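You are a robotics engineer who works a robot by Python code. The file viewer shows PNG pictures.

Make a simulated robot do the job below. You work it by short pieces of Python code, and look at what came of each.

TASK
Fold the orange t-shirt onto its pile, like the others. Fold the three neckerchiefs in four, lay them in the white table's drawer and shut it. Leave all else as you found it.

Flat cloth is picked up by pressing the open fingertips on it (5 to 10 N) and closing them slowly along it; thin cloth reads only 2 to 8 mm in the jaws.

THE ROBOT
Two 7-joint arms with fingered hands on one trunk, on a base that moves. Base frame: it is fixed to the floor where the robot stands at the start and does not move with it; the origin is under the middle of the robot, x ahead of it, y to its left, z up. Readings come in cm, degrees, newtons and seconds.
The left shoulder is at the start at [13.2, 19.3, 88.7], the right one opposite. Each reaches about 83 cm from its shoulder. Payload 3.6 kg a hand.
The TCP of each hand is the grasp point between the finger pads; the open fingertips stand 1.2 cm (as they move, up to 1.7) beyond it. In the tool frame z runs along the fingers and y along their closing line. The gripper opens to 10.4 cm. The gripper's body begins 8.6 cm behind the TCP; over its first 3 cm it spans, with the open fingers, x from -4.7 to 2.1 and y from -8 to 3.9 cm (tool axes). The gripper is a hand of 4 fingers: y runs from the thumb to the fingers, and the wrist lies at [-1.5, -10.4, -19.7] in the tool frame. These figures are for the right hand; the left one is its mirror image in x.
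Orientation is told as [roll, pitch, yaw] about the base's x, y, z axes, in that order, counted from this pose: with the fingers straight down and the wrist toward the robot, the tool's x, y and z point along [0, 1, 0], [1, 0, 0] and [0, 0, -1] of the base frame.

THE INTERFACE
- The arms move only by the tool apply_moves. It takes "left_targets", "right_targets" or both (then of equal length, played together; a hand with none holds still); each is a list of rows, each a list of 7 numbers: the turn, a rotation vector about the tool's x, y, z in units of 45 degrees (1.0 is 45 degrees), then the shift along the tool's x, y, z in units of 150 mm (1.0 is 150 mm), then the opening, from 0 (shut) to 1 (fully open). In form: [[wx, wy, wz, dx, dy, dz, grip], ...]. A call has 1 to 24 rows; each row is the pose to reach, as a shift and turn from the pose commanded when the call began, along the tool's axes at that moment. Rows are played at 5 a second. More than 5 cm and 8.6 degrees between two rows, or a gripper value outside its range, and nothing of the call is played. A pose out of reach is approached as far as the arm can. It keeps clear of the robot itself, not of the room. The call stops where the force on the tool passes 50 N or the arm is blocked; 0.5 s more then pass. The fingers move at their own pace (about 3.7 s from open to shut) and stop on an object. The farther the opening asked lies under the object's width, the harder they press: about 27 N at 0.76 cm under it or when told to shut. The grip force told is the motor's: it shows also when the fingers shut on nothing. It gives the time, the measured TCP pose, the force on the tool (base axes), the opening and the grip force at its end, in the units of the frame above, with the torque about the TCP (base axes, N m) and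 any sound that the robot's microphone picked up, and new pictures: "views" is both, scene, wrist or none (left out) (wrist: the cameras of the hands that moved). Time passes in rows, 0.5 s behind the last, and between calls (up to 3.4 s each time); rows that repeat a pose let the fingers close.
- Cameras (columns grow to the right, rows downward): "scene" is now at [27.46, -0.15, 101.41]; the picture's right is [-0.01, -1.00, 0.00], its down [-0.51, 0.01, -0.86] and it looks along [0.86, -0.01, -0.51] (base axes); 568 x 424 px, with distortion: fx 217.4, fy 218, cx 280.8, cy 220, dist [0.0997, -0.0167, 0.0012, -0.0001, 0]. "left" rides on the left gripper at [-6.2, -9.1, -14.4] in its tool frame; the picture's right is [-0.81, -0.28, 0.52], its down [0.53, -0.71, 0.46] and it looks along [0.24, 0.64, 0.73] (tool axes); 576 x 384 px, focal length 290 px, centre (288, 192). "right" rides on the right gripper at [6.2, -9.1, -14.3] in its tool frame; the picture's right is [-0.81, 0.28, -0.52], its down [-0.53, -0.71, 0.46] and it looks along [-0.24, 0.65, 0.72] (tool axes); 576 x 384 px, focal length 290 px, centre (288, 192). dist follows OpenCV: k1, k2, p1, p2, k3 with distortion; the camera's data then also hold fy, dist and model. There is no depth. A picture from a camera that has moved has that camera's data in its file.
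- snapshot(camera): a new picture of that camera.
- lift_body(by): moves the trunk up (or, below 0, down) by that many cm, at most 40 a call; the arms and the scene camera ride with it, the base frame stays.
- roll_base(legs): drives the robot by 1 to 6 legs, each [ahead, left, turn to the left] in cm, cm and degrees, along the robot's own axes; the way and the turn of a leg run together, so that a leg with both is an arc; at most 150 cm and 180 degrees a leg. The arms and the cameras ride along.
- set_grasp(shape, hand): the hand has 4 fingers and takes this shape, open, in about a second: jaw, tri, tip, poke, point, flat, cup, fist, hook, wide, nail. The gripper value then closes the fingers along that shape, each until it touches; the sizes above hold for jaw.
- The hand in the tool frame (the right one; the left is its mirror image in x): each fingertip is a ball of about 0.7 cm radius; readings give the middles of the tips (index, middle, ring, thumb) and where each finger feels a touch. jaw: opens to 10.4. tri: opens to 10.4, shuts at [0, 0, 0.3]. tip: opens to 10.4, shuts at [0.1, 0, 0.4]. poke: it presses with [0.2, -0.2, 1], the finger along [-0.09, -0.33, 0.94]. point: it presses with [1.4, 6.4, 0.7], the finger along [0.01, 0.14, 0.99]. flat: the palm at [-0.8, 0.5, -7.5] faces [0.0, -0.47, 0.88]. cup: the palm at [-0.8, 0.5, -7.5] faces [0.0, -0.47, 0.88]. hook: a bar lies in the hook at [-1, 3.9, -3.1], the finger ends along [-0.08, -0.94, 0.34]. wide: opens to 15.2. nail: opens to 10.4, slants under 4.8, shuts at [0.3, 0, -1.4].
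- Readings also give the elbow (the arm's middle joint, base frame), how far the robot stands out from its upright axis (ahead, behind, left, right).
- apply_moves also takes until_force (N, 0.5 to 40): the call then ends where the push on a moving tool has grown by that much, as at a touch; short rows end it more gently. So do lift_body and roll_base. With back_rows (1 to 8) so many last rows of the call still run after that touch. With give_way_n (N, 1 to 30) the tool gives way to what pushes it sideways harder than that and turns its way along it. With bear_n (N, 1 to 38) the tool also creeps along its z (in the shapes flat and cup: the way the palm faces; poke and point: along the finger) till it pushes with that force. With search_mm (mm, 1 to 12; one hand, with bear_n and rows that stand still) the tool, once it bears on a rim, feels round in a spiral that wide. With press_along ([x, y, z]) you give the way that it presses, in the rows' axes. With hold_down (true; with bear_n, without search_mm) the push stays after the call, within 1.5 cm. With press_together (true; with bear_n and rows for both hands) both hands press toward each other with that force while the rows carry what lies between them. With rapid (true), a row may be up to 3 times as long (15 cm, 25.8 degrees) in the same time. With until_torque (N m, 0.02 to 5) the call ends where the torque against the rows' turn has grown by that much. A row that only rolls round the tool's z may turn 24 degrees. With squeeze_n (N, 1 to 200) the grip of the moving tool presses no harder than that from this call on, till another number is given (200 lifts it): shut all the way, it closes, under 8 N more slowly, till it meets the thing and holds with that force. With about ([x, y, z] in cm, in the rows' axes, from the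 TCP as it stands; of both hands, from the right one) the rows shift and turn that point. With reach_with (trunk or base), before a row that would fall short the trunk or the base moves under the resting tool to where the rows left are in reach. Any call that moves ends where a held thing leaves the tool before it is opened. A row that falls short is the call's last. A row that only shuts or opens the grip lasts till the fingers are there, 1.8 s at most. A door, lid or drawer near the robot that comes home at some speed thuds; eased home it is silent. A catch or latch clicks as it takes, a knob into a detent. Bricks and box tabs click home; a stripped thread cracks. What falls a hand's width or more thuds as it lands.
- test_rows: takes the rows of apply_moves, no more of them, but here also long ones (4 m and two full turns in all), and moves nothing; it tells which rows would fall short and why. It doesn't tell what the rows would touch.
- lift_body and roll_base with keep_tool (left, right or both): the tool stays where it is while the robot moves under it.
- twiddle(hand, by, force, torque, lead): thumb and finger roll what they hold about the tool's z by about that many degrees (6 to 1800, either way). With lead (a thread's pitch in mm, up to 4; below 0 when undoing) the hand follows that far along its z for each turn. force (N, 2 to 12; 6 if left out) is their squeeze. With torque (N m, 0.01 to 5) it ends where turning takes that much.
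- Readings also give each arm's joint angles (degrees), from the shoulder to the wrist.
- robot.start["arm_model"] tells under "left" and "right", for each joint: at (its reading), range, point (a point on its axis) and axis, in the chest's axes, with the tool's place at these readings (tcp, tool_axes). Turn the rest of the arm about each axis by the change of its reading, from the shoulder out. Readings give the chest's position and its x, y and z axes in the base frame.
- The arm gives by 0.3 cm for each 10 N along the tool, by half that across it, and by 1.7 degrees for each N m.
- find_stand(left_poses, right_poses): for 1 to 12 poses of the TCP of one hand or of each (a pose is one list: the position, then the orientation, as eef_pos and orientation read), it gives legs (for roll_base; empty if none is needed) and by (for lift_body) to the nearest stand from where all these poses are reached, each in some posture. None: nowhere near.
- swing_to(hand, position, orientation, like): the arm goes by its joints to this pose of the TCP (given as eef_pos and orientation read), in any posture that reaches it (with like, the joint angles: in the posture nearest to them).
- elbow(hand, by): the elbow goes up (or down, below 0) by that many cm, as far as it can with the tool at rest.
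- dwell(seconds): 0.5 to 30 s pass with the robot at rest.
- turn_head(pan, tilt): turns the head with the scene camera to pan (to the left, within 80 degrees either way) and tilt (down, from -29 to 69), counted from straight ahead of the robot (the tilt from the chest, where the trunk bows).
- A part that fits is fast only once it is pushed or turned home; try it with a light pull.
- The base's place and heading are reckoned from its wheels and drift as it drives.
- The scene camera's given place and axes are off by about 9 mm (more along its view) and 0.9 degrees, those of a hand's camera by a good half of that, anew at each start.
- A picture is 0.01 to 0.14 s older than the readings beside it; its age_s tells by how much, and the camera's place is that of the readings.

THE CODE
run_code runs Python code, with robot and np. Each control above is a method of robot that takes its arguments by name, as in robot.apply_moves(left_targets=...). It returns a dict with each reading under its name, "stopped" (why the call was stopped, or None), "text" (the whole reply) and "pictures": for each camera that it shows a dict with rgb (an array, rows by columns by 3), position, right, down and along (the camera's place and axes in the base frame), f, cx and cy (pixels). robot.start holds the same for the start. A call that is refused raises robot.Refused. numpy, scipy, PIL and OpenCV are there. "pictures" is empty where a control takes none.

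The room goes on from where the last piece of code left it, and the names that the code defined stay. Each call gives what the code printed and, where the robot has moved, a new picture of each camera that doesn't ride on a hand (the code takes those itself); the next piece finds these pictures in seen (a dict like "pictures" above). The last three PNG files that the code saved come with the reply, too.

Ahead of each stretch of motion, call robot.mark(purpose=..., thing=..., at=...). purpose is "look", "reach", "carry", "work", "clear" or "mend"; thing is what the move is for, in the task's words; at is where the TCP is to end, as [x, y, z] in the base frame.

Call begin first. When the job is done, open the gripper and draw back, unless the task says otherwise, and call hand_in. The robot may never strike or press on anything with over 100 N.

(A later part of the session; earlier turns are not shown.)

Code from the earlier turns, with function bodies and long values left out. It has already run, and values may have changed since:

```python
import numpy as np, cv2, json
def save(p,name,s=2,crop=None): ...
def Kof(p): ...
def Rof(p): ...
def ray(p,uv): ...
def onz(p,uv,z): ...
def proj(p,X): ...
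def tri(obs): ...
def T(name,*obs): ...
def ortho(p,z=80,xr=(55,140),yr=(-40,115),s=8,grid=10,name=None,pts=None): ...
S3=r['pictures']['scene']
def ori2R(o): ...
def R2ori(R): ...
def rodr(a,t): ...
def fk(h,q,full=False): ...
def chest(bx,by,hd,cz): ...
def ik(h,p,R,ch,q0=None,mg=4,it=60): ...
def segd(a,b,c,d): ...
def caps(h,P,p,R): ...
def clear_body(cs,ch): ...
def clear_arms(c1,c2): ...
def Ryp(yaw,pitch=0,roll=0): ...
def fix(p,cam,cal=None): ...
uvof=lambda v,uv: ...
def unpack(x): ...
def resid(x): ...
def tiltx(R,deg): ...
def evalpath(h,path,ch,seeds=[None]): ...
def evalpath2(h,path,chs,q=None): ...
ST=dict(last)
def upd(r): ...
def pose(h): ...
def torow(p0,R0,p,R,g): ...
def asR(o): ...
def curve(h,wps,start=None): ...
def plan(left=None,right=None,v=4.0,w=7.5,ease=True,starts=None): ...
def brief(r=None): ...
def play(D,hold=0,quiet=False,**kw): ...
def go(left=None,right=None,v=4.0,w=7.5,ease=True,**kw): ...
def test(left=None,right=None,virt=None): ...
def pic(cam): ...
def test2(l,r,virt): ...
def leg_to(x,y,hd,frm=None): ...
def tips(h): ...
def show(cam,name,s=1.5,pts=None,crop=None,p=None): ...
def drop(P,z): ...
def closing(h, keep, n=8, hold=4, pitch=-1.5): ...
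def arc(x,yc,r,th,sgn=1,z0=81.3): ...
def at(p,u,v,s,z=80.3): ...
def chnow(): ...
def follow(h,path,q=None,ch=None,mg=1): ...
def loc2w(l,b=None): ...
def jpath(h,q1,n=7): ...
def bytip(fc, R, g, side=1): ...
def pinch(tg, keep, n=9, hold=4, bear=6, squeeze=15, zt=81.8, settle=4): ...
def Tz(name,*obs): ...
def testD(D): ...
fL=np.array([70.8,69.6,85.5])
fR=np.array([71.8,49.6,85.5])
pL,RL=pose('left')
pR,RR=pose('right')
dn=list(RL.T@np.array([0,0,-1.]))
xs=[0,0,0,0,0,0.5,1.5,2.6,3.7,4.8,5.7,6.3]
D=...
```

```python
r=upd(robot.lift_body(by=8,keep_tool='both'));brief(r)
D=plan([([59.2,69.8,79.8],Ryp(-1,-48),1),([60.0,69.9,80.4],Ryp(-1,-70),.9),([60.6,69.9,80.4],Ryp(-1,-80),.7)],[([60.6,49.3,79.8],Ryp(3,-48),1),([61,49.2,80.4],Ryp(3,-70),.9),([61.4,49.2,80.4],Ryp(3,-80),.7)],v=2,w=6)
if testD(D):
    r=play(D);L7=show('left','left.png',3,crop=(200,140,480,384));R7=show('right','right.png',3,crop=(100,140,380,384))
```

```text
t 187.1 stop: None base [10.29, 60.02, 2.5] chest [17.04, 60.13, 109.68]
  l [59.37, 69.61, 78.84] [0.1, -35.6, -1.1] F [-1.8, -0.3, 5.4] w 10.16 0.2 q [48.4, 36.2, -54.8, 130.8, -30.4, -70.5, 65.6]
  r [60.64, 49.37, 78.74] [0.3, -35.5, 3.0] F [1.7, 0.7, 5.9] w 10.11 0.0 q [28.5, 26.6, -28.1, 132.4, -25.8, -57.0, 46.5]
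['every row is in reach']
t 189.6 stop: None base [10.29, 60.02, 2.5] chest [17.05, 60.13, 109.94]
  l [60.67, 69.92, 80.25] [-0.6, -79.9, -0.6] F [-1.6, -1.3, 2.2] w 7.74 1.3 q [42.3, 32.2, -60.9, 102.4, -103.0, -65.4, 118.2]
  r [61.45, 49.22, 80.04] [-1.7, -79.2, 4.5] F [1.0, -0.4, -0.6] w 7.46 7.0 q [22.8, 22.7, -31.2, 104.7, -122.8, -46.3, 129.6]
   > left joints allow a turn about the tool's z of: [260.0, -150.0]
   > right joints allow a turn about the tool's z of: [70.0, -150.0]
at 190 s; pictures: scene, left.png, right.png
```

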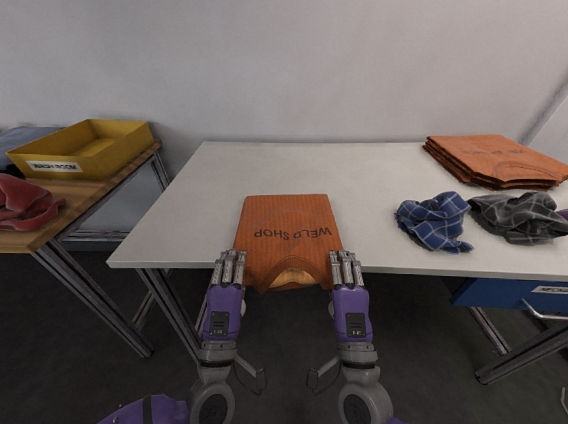

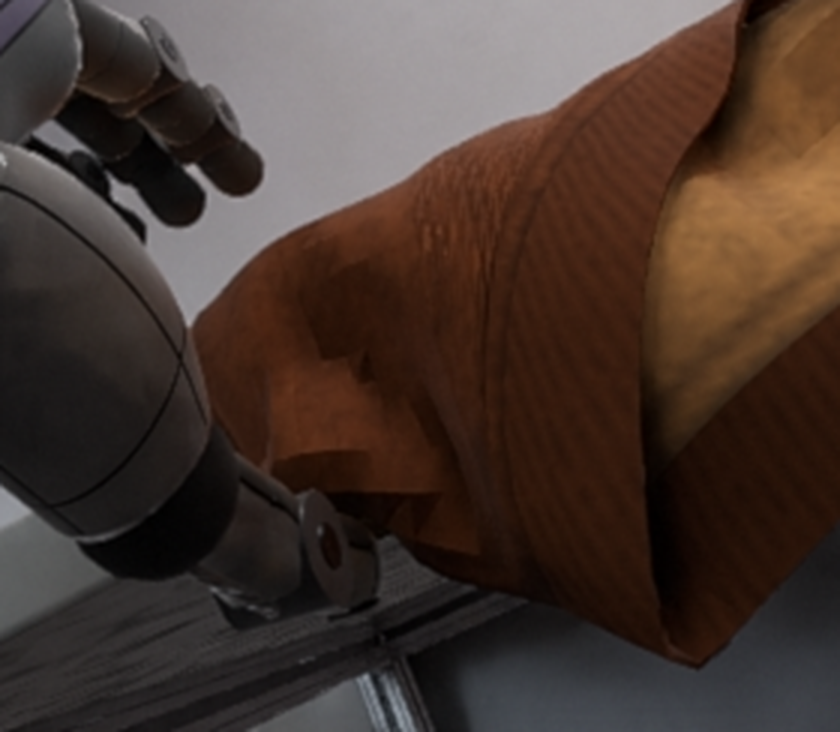

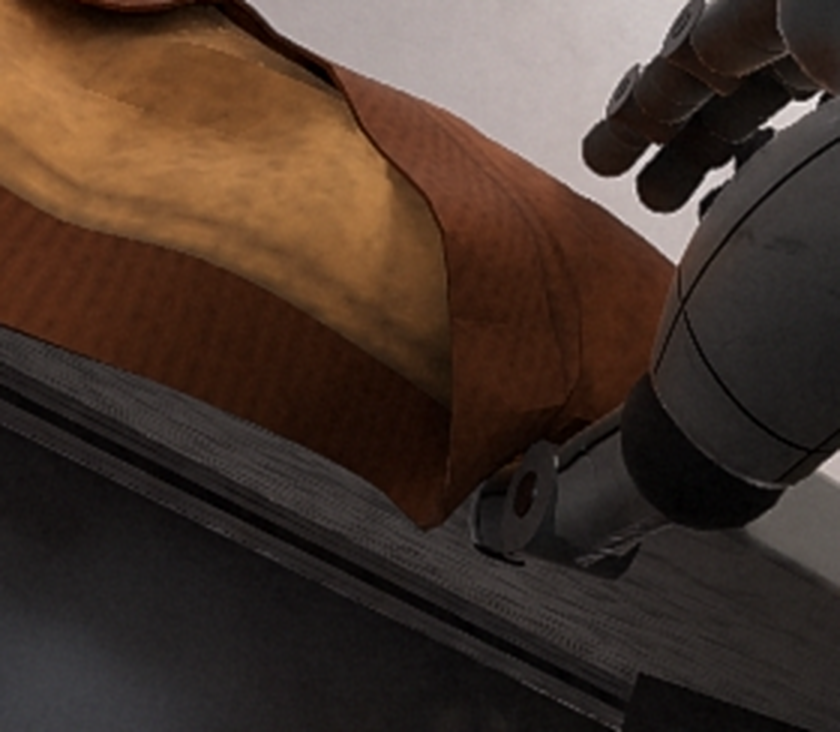

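```python
print(r['text']);print(tips('left'),tips('right'))
S7=show('scene','a.png',6,np.r_[tips('left'),tips('right')],crop=(190,220,390,340))
for u,v in [(110,262),(200,262.5),(380,266),(560,272)]: print(at(S7,u,v,1,80))
show('left','left.png',1.7,p=L7);show('right','right.png',1.7,p=R7)
```

```text
t: 189.6
left_eef_pos: [60.67, 69.92, 80.25]
left_orientation: [-0.6, -79.9, -0.6]
left_force: [-1.6, -1.3, 2.2]
left_ft_torque: [0.0, 0.4, 0.16]
left_width: 7.74
left_finger_force: 1.3
left_shape: jaw
left_fingertips: [[-0.49, 4.34, 0.39], [1.14, 4.59, 0.34], [2.71, 4.41, -0.03], [-0.05, -4.61, 0.34]]
left_joint angles: [42.3, 32.2, -60.9, 102.4, -103.0, -65.4, 118.2]
left_elbow: [22.9, 94.1, 81.6]
right_eef_pos: [61.45, 49.22, 80.04]
right_orientation: [-1.7, -79.2, 4.5]
right_force: [1.0, -0.4, -0.6]
right_ft_torque: [-0.01, -0.14, 0.06]
right_width: 7.46
right_finger_force: 7.0
right_shape: jaw
right_fingertips: [[0.61, 4.3, 0.39], [-1.11, 4.56, 0.32], [-2.76, 4.25, -0.05], [-0.02, -4.22, 0.29]]
right_joint angles: [22.8, 22.7, -31.2, 104.7, -122.8, -46.3, 129.6]
right_elbow: [17.2, 30.2, 79.5]
left joints allow a turn about the tool's z of: [260.0, -150.0]
right joints allow a turn about the tool's z of: [70.0, -150.0]
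trunk travel left (down, up): [-31.8, 21.8]
robot x, y, heading: [10.29, 60.02, 2.5]
stands out: [53.0, 28.0, 41.0, 37.0]
chest position: [17.05, 60.13, 109.94]
chest axes: [[0.8351, 0.0379, -0.5488], [-0.0453, 0.999, 0.0], [0.5483, 0.0249, 0.8359]]
head pan, tilt: [0.0, 40.1]
[[61.8  69.41 84.46]
 [61.83 71.04 84.71]
 [61.47 72.62 84.59]
 [60.2  69.87 75.65]] [[62.61 49.91 84.19]
 [62.67 48.19 84.47]
 [62.33 46.52 84.24]
 [60.95 49.15 75.84]]
[61.99 99.61 80.  ]
[62.24 79.91 80.  ]
[63.12 38.69 80.  ]
[64.17  2.83 80.  ]
at 191 s; pictures: a.png, left.png, right.png
```

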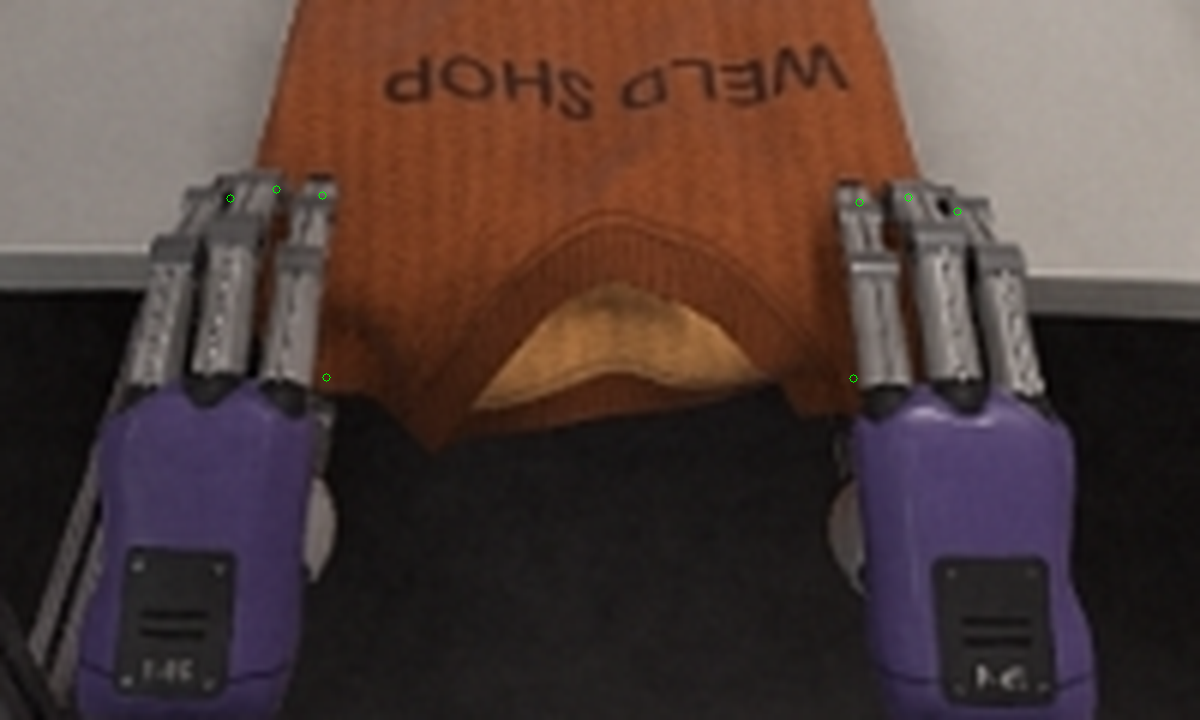

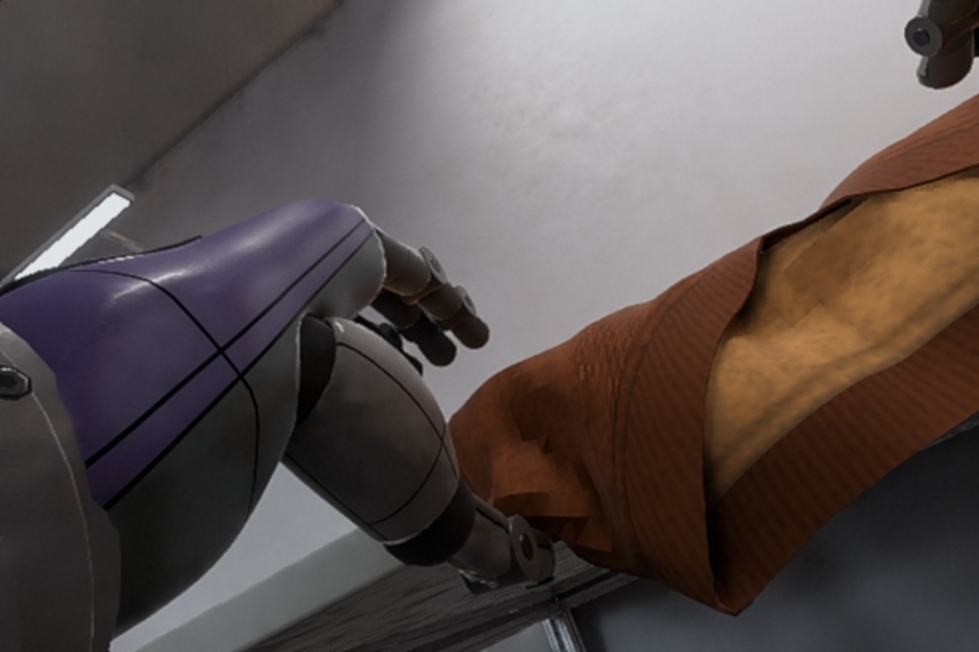

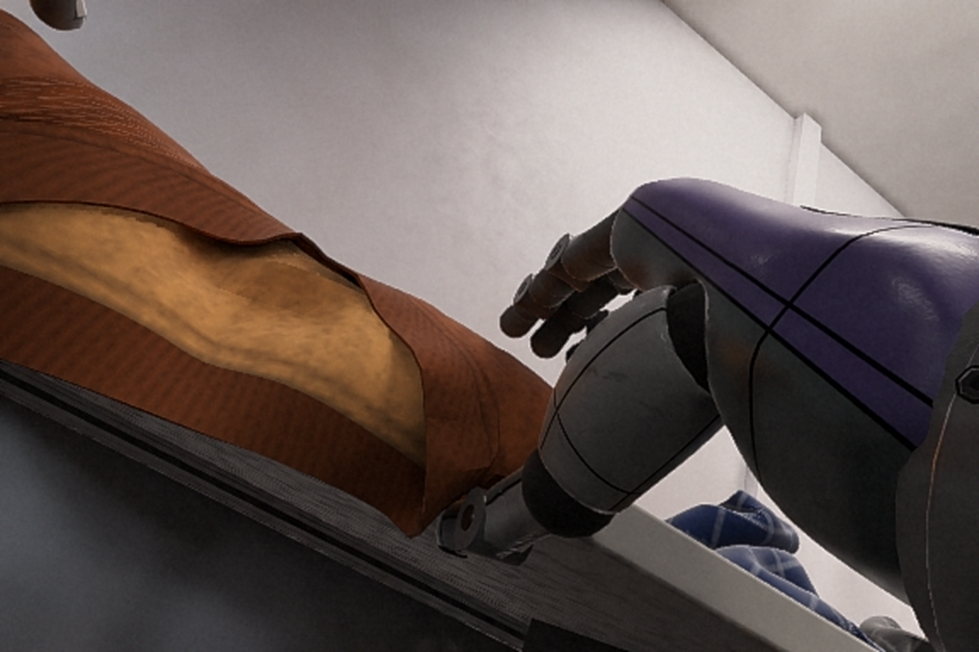

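```python
RL=Ryp(-1,-84);RR=Ryp(3,-84)
D=plan([([60.2,69.9,78.2],RL,1),([60.6,69.9,78],RL,1)],[([60.8,49.2,78.2],RR,1),([61.2,49.2,78],RR,1)],v=0.6,w=3)
r=play(D,hold=1);print(tips('left'),tips('right'))
L7=show('left','left.png',3,crop=(200,140,480,384));R7=show('right','right.png',3,crop=(100,140,380,384))
```

```text
t 192.6 stop: None base [10.29, 60.02, 2.5] chest [17.06, 60.12, 109.94]
  l [60.62, 69.93, 77.96] [1.5, -83.6, -2.1] F [-1.3, -1.6, 2.2] w 9.6 0.0 q [43.3, 29.4, -62.8, 93.2, -109.4, -70.7, 125.1]
  r [61.19, 49.23, 78.02] [1.9, -84.2, 1.3] F [0.4, -0.5, -0.6] w 9.67 0.0 q [26.2, 23.0, -35.6, 95.0, -129.1, -56.7, 138.1]
   > left joints allow a turn about the tool's z of: [80.0, -130.0]
   > right joints allow a turn about the tool's z of: [90.0, -140.0]
[[61.51 69.31 83.64]
 [61.68 71.   83.86]
 [61.38 72.7  83.98]
 [60.07 69.94 71.99]] [[62.12 49.82 83.75]
 [62.21 48.2  83.9 ]
 [61.98 46.44 84.03]
 [60.76 49.35 72.03]]
at 193 s; pictures: scene, left.png, right.png
```

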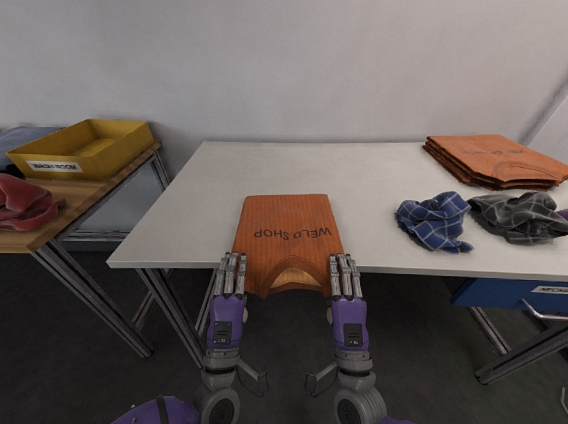

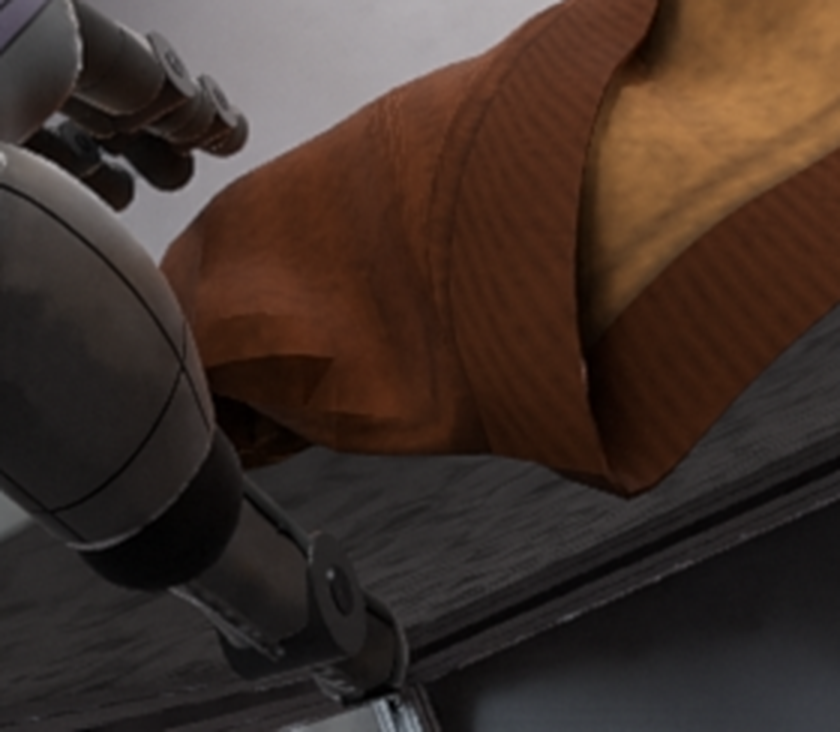

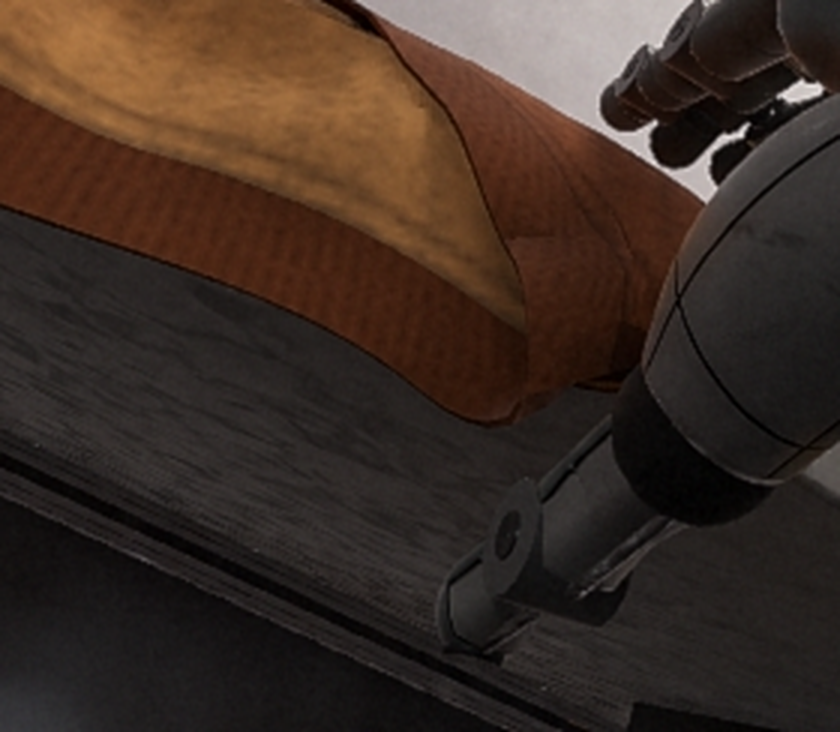

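```python
S7=pic('scene')
def bright(p,g=0.55):
    q=dict(p);q['rgb']=(255*(p['rgb']/255.)**g).astype(np.uint8);return q
edge=lambda z:[[62.0+(99.6-y)*0.021,y,z] for y in np.arange(40,80,2.)]
show('left','left.png',4,np.r_[edge(80),edge(77)],crop=(200,170,500,384),p=bright(L7));show('right','right.png',4,np.r_[edge(80),edge(77)],crop=(80,150,380,364),p=bright(R7));show('scene','a.png',8,crop=(215,240,360,320),p=bright(S7))
```

```text
at 195 s; pictures: left.png, right.png, a.png
```

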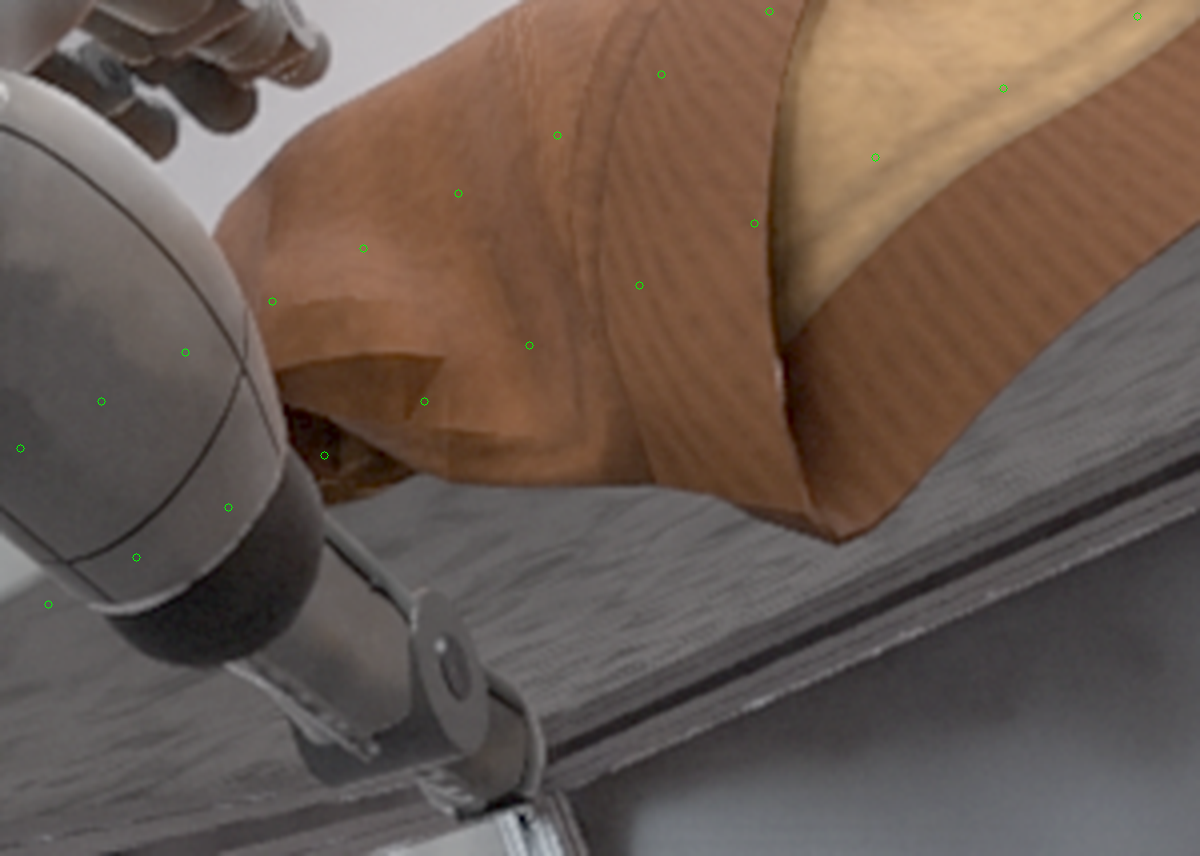

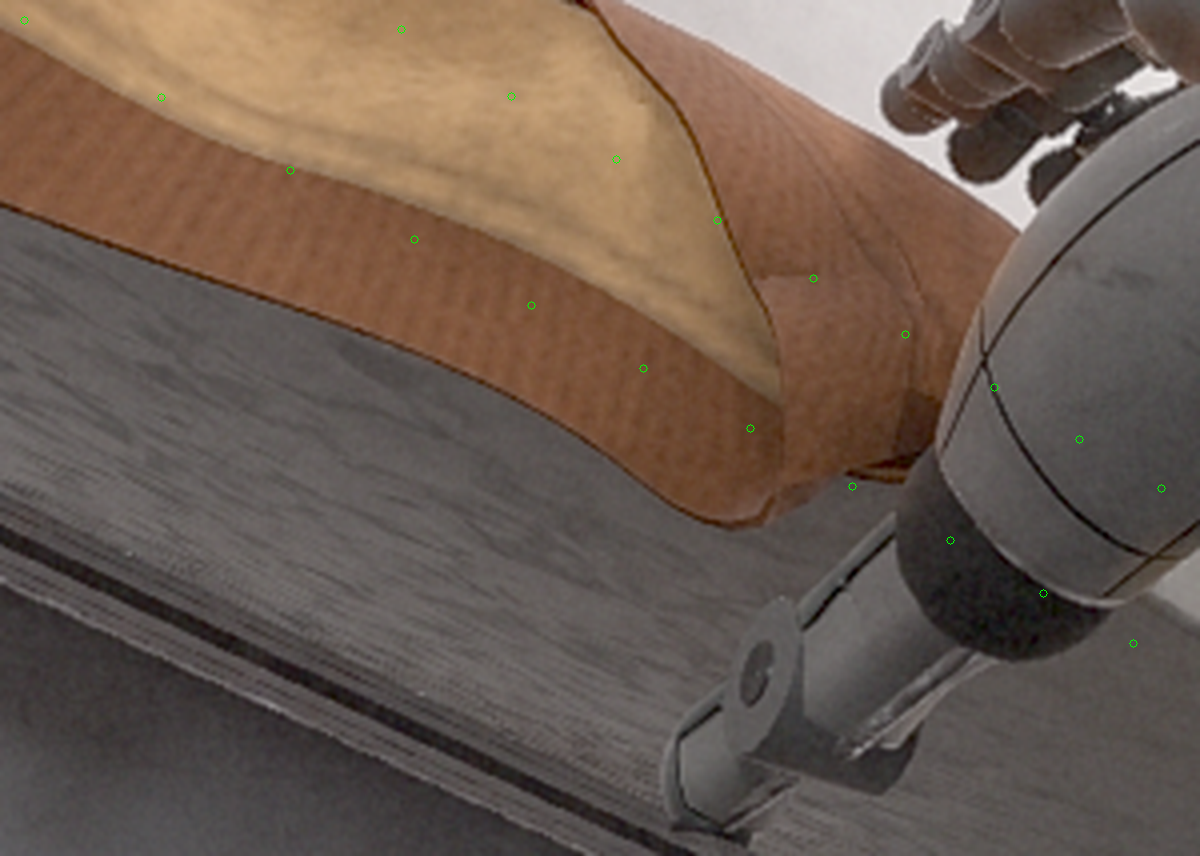

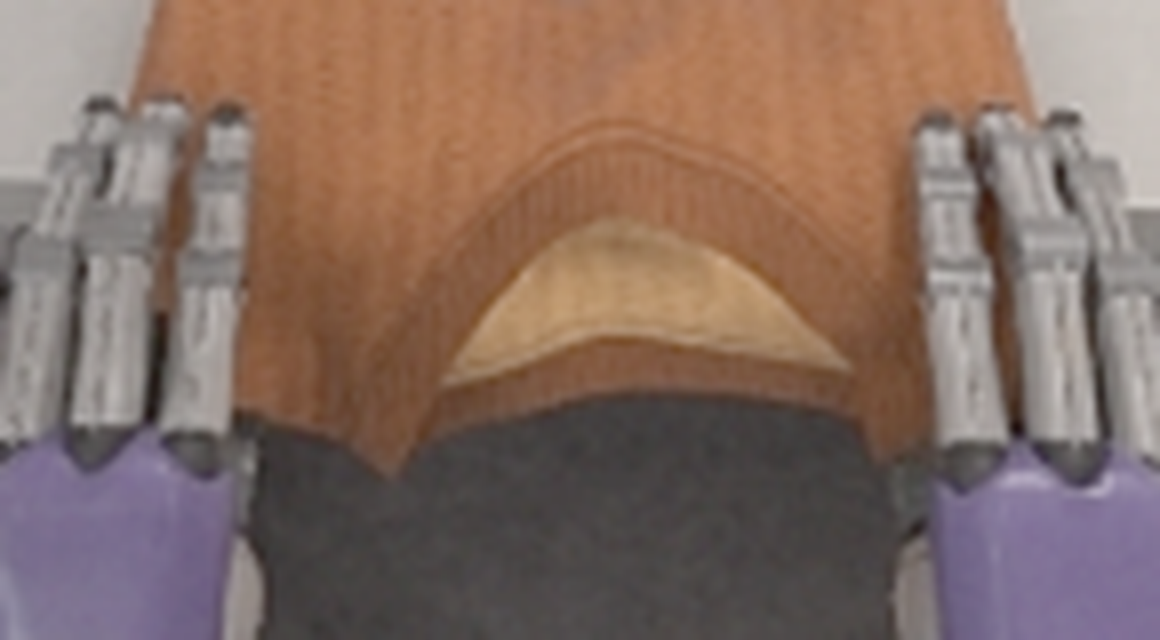

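```python
Tz('L tip',(L7,840,540,4,(200,170)),(S7,390,478,8,(215,240)));Tz('R tip',(R7,740,525,4,(80,150)),(S7,885,465,8,(215,240)))
th=[(-1.0,72.3,1,-92),(1.0,73.3,.9,-102),(1.0,75.0,.8,-106),(0.0,76.3,.68,-106),(-0.95,76.9,.6,-106),(-1.15,78.2,.5,-103),(-1.4,79.5,.4,-98)]
W={}
for h,y,xe,yaw in [('left',69.9,62.5,-1),('right',49.2,62.95,3)]:
    W[h]=[(bytip([xe+dx,y,z],Ryp(yaw,pt),g,-1),Ryp(yaw,pt),g) for dx,z,g,pt in th]
D=plan(W['left'],W['right'],v=0.9,w=4);print(len(D['left']))
follow('right',D['right'][::4]);follow('left',D['left'][::4])
if testD(D):
    r=play(D);print(tips('left'),tips('right'))
    L7=pic('left');R7=pic('right');show('left','left.png',3,crop=(200,140,480,384),p=bright(L7));show('right','right.png',3,crop=(100,140,380,384),p=bright(R7))
```

```text
L tip [58.14 65.04 72.12] [0.17 0.17]
R tip [58.17 50.89 73.97] [0.11 0.11]
12
r [61.21 49.22 78.06] [  27.   23.  -36.   93. -131.  -59.  139.] e0.0 elb [19. 30. 79.]
r [62.48 49.13 78.44] [  37.   19.  -40.   74. -140.  -77.  150.] e0.0 elb [24. 33. 79.]
r [60.73 49.13 80.45] [  36.   19.  -40.   76. -143.  -82.  150.] e0.0 elb [24. 33. 79.]
l [60.66 69.92 78.01] [  44.   29.  -63.   91. -111.  -72.  127.] e0.0 elb [24. 92. 81.]
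l [62.03 69.92 78.44] [  50.   21.  -65.   71. -123.  -86.  140.] e0.0 elb [27. 89. 80.]
l [60.28 69.92 80.45] [  50.   22.  -65.   73. -126.  -90.  139.] e0.0 elb [27. 89. 80.]
['every row is in reach']
t 200.8 stop: None base [10.29, 60.02, 2.5] chest [17.07, 60.13, 109.85]
  l [60.43, 69.91, 82.2] [178.8, -81.7, -180.0] F [-1.5, -1.4, 2.3] w 4.14 0.1 q [47.5, 27.7, -64.1, 87.7, -119.8, -79.9, 131.2]
  r [60.88, 49.13, 82.25] [178.6, -81.9, -175.9] F [0.4, -0.9, -1.1] w 3.93 0.0 q [33.5, 25.5, -42.4, 90.7, -132.0, -71.1, 139.8]
   > left joints allow a turn about the tool's z of: [90.0, -70.0]
   > right joints allow a turn about the tool's z of: [70.0, -140.0]
[[60.4  69.3  85.01]
 [60.5  71.01 84.96]
 [60.16 72.66 85.  ]
 [61.13 69.84 79.41]] [[60.86 49.67 85.09]
 [60.97 48.01 85.  ]
 [60.68 46.4  84.89]
 [61.59 49.24 79.63]]
at 201 s; pictures: scene, left.png, right.png
```

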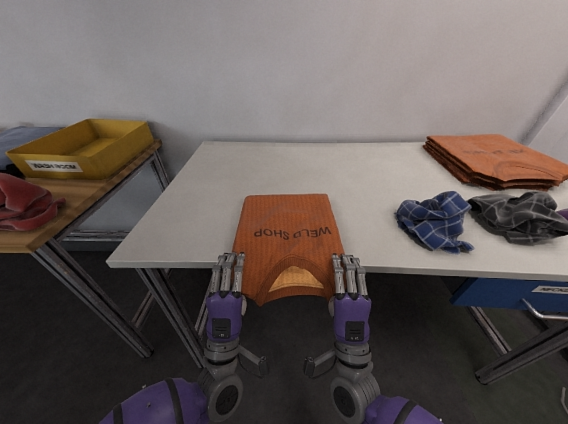

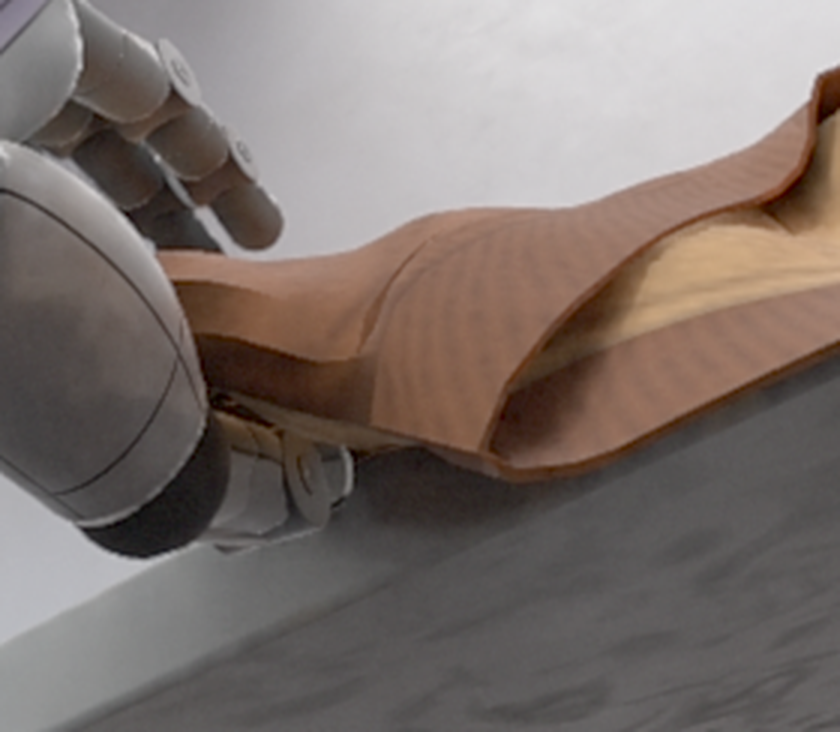

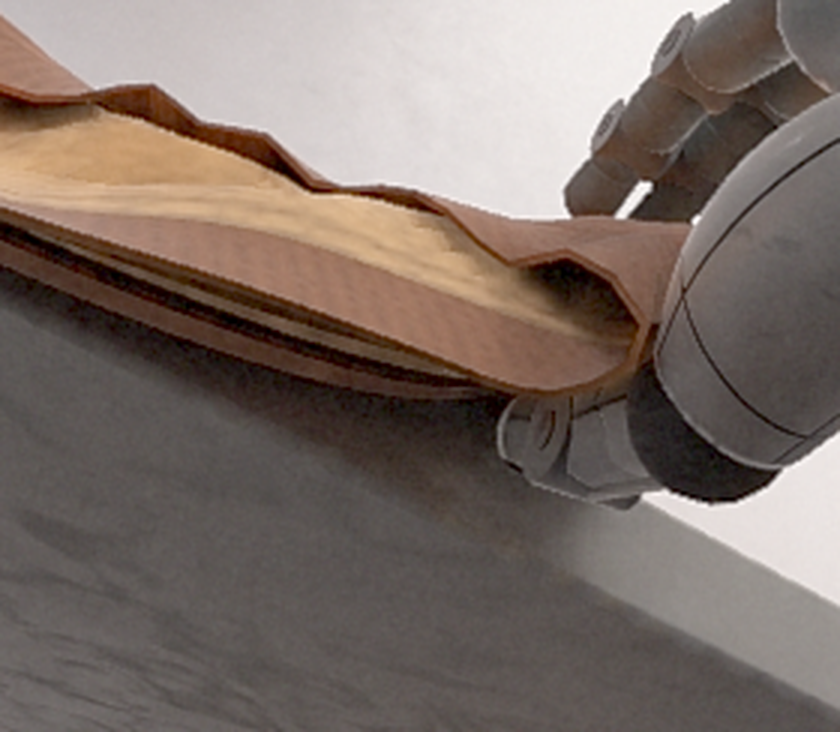

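```python
D={}
for h,y,xe,yaw in [('left',69.9,62.5,-1),('right',49.2,62.95,3)]:
    D[h]=[]
    for z,g,pt in [(79.8,.38,-94),(80.1,.34,-90),(80.3,.28,-87),(80.4,.21,-86),(80.5,.14,-86),(80.5,.07,-86),(80.5,0,-86),(80.5,0,-86),(80.5,0,-86),(80.5,0,-86)]:
        R=Ryp(yaw,pt);D[h].append((bytip([xe-1.3,y,z],R,max(g,.1),-1),R,g))
r=play(D,squeeze_n=15);print(r['left_fingertips'],r['right_fingertips'])
L7=pic('left');R7=pic('right');show('left','left.png',3,crop=(200,140,480,384),p=bright(L7));show('right','right.png',3,crop=(100,140,380,384),p=bright(R7))
S7=pic('scene');ortho(S7,81.5,xr=(52,100),yr=(35,85),s=14,grid=5,name='b.png')
print('fence',at(fix(S3,'scene'),380,160,1,0),at(fix(S3,'scene'),440,362,1,0),at(fix(S3,'scene'),395,165,1,0),at(fix(S3,'scene'),420,355,1,0))
```

```text
t 204.0 stop: None base [10.29, 60.02, 2.5] chest [17.07, 60.13, 109.85]
  l [61.03, 69.94, 81.76] [-4.4, -86.0, 3.3] F [-1.4, -1.4, 2.3] w 0.5 14.9 q [44.2, 31.1, -61.4, 99.3, -108.4, -68.8, 122.2]
  r [61.48, 49.17, 81.73] [-0.3, -86.1, 3.4] F [0.6, -0.6, -0.6] w 0.63 15.1 q [28.9, 27.8, -39.2, 101.7, -121.7, -57.3, 131.0]
   > left_mean force: [-1.44, -1.4, 2.33]
   > right_mean force: [0.59, -0.53, -0.57]
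   > left joints allow a turn about the tool's z of: [80.0, -150.0]
   > right joints allow a turn about the tool's z of: [140.0, -140.0]
[[-0.69, 0.89, 0.41], [1.13, 0.58, 0.33], [2.75, 0.31, 0.13], [-0.08, -0.92, 0.18]] [[0.51, 0.99, 0.4], [-1.3, 0.99, 0.27], [-2.61, 0.41, 0.11], [0.12, -1.06, 0.32]]
fence [104.96 -66.83   0.  ] [ -6.63 -74.2    0.  ] [100.92 -75.66  -0.  ] [ -4.33 -66.11  -0.  ]
at 204 s; pictures: scene, left.png, right.png, b.png
```

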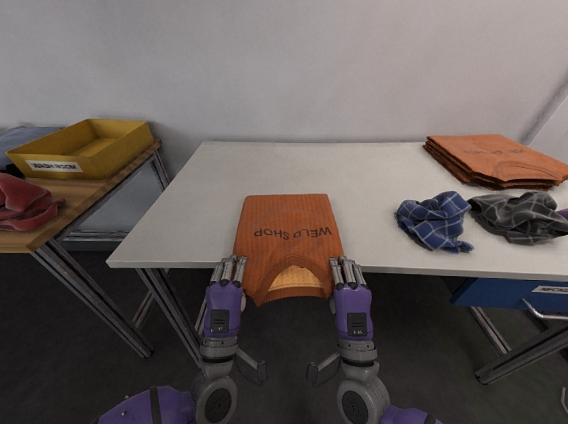

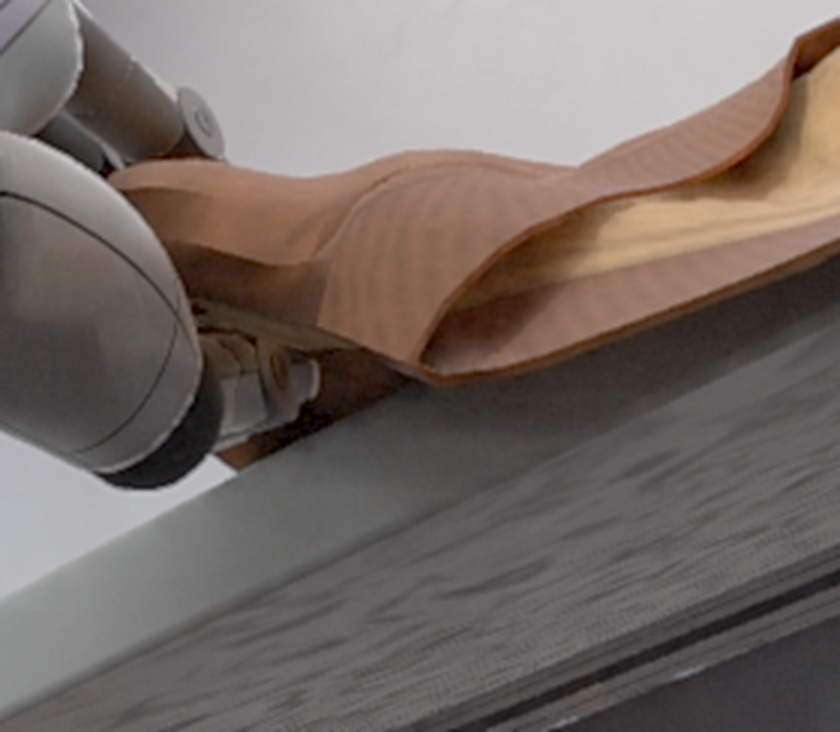

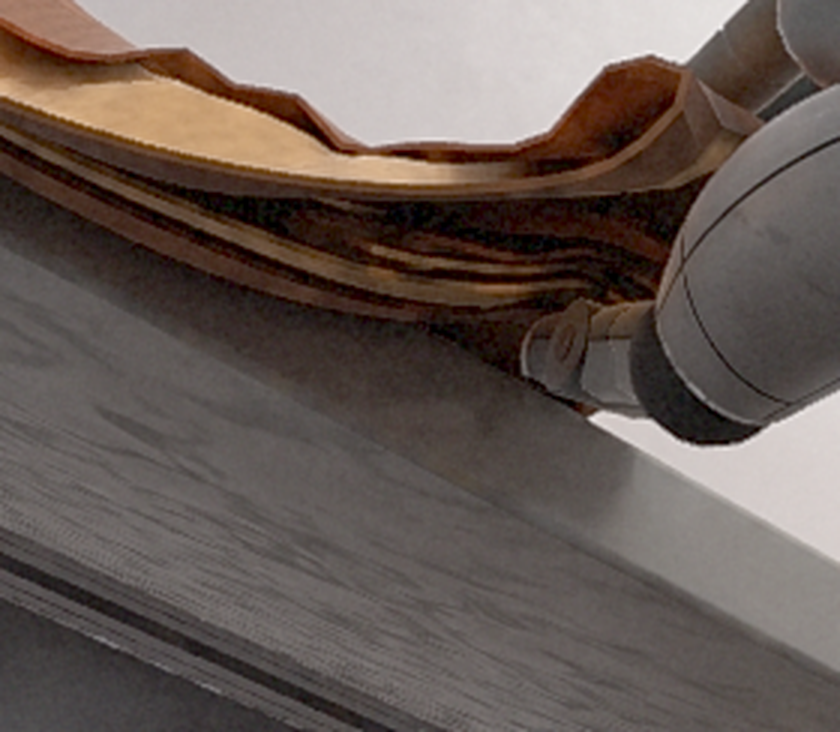

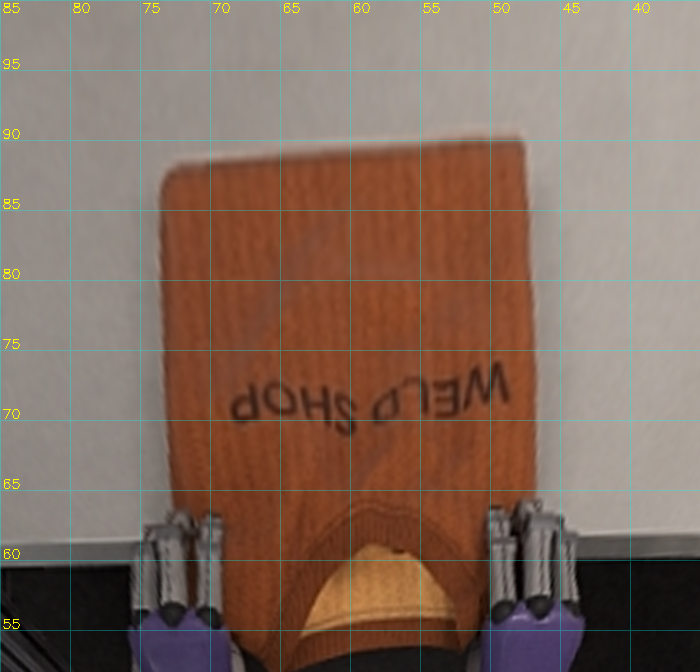

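```python
robot.mark(purpose='carry',thing='folded orange t-shirt to its pile',at=[99,-22,88])
D=plan([([62,69.95,87.5],Ryp(-1,-78)),([68,70.2,102],Ryp(-1,-60)),([76,70.6,121],Ryp(-1,-45))],[([62.6,49.2,87.5],Ryp(4,-78)),([68.8,49.4,102],Ryp(5,-60)),([77,49.8,121],Ryp(6,-45))],v=3.5)
follow('right',D['right'][::4])
if testD(D):
    r=play(D);S7=show('scene','a.png',2)
```

```text
r [61.72 49.18 83.34] [  28.   28.  -37.  107. -118.  -52.  126.] e0.0 elb [20. 28. 80.]
r [65.81 49.3  95.66] [ 38.  27. -26. 134. -46. -42.  60.] e0.0 elb [25. 28. 81.]
r [ 71.18  49.5  107.54] [ 74.  29. -27. 131.  -4. -72.  40.] e0.0 elb [40. 28. 89.]
r [ 76.35  49.76 119.51] [104.  22. -26. 109.  16. -86.  30.] e0.0 elb [ 49.  32. 101.]
['every row is in reach']
t 207.2 stop: None base [10.29, 60.02, 2.5] chest [17.07, 60.12, 109.85]
  l [76.07, 70.45, 120.97] [0.2, -44.6, -1.2] F [-1.3, -0.8, 0.5] w 0.21 14.6 q [110.8, 16.6, -33.5, 102.6, 14.4, -87.7, 34.6]
  r [77.08, 49.96, 120.9] [-0.4, -44.5, 6.4] F [0.8, 0.3, -0.8] w 0.59 15.1 q [106.8, 19.5, -25.0, 104.4, 17.0, -86.9, 27.1]
   > left joints allow a turn about the tool's z of: [140.0, -90.0]
   > right joints allow a turn about the tool's z of: [90.0, -140.0]
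at 207 s; pictures: scene, a.png
```

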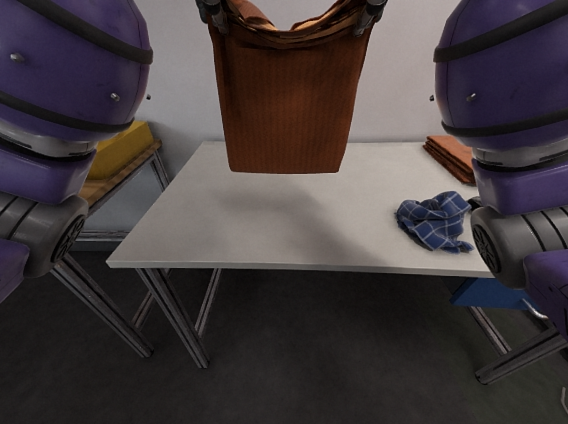

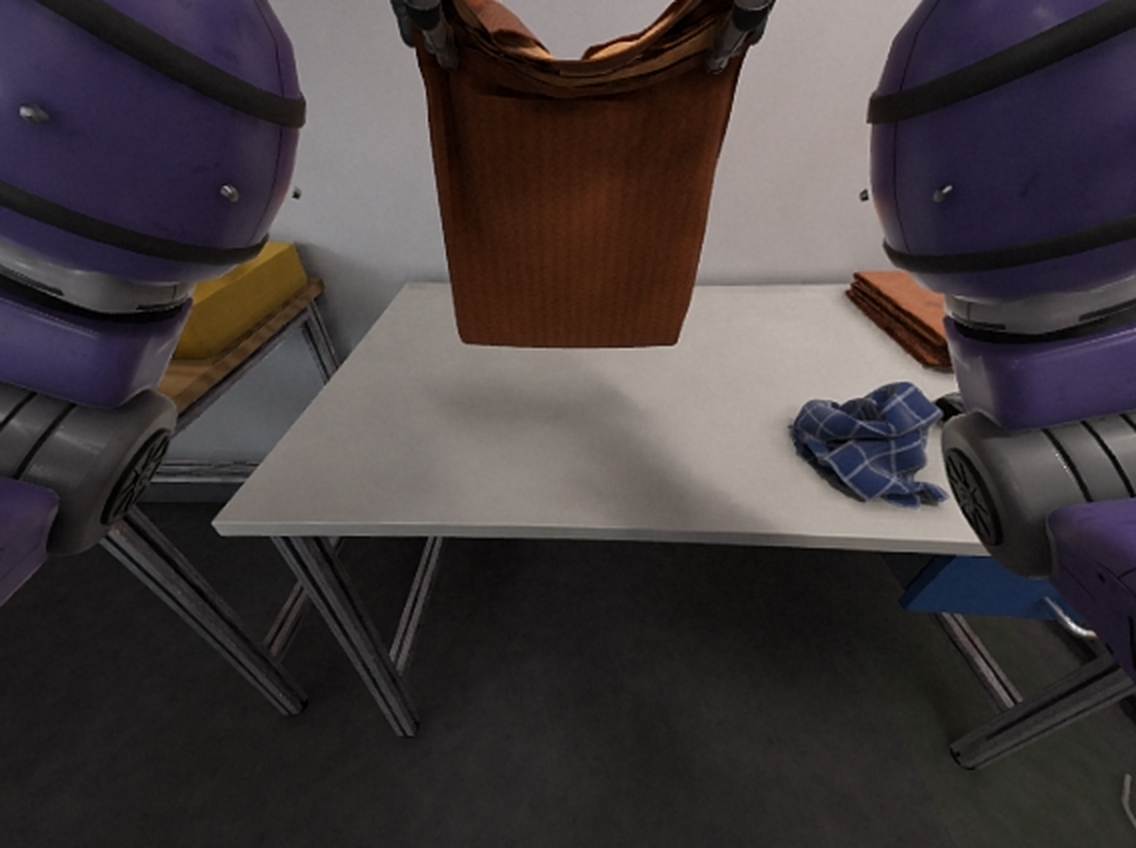

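```python
b=ST['robot x, y, heading']
r=upd(robot.roll_base(legs=[leg_to(34,35,2),leg_to(42.5,-8,1.3,frm=[34,35,2])]));brief(r)
S7=show('scene','a.png',2.2);L7=show('left','left.png',1.5);R7=show('right','right.png',1.5)
```

```text
t 214.7 stop: None base [43.12, -8.36, 1.4] chest [49.53, -8.13, 109.85]
  l [108.72, 1.19, 120.97] [0.1, -44.8, -2.1] F [-1.3, -1.1, 0.7] w 0.14 14.9 q [110.7, 16.7, -33.5, 102.7, 14.3, -87.5, 34.6]
  r [109.38, -19.37, 120.93] [-0.3, -44.7, 5.3] F [0.4, 0.3, -0.7] w 0.59 15.6 q [106.7, 19.5, -25.0, 104.5, 16.8, -86.6, 27.1]
at 215 s; pictures: scene, a.png, left.png, right.png
```

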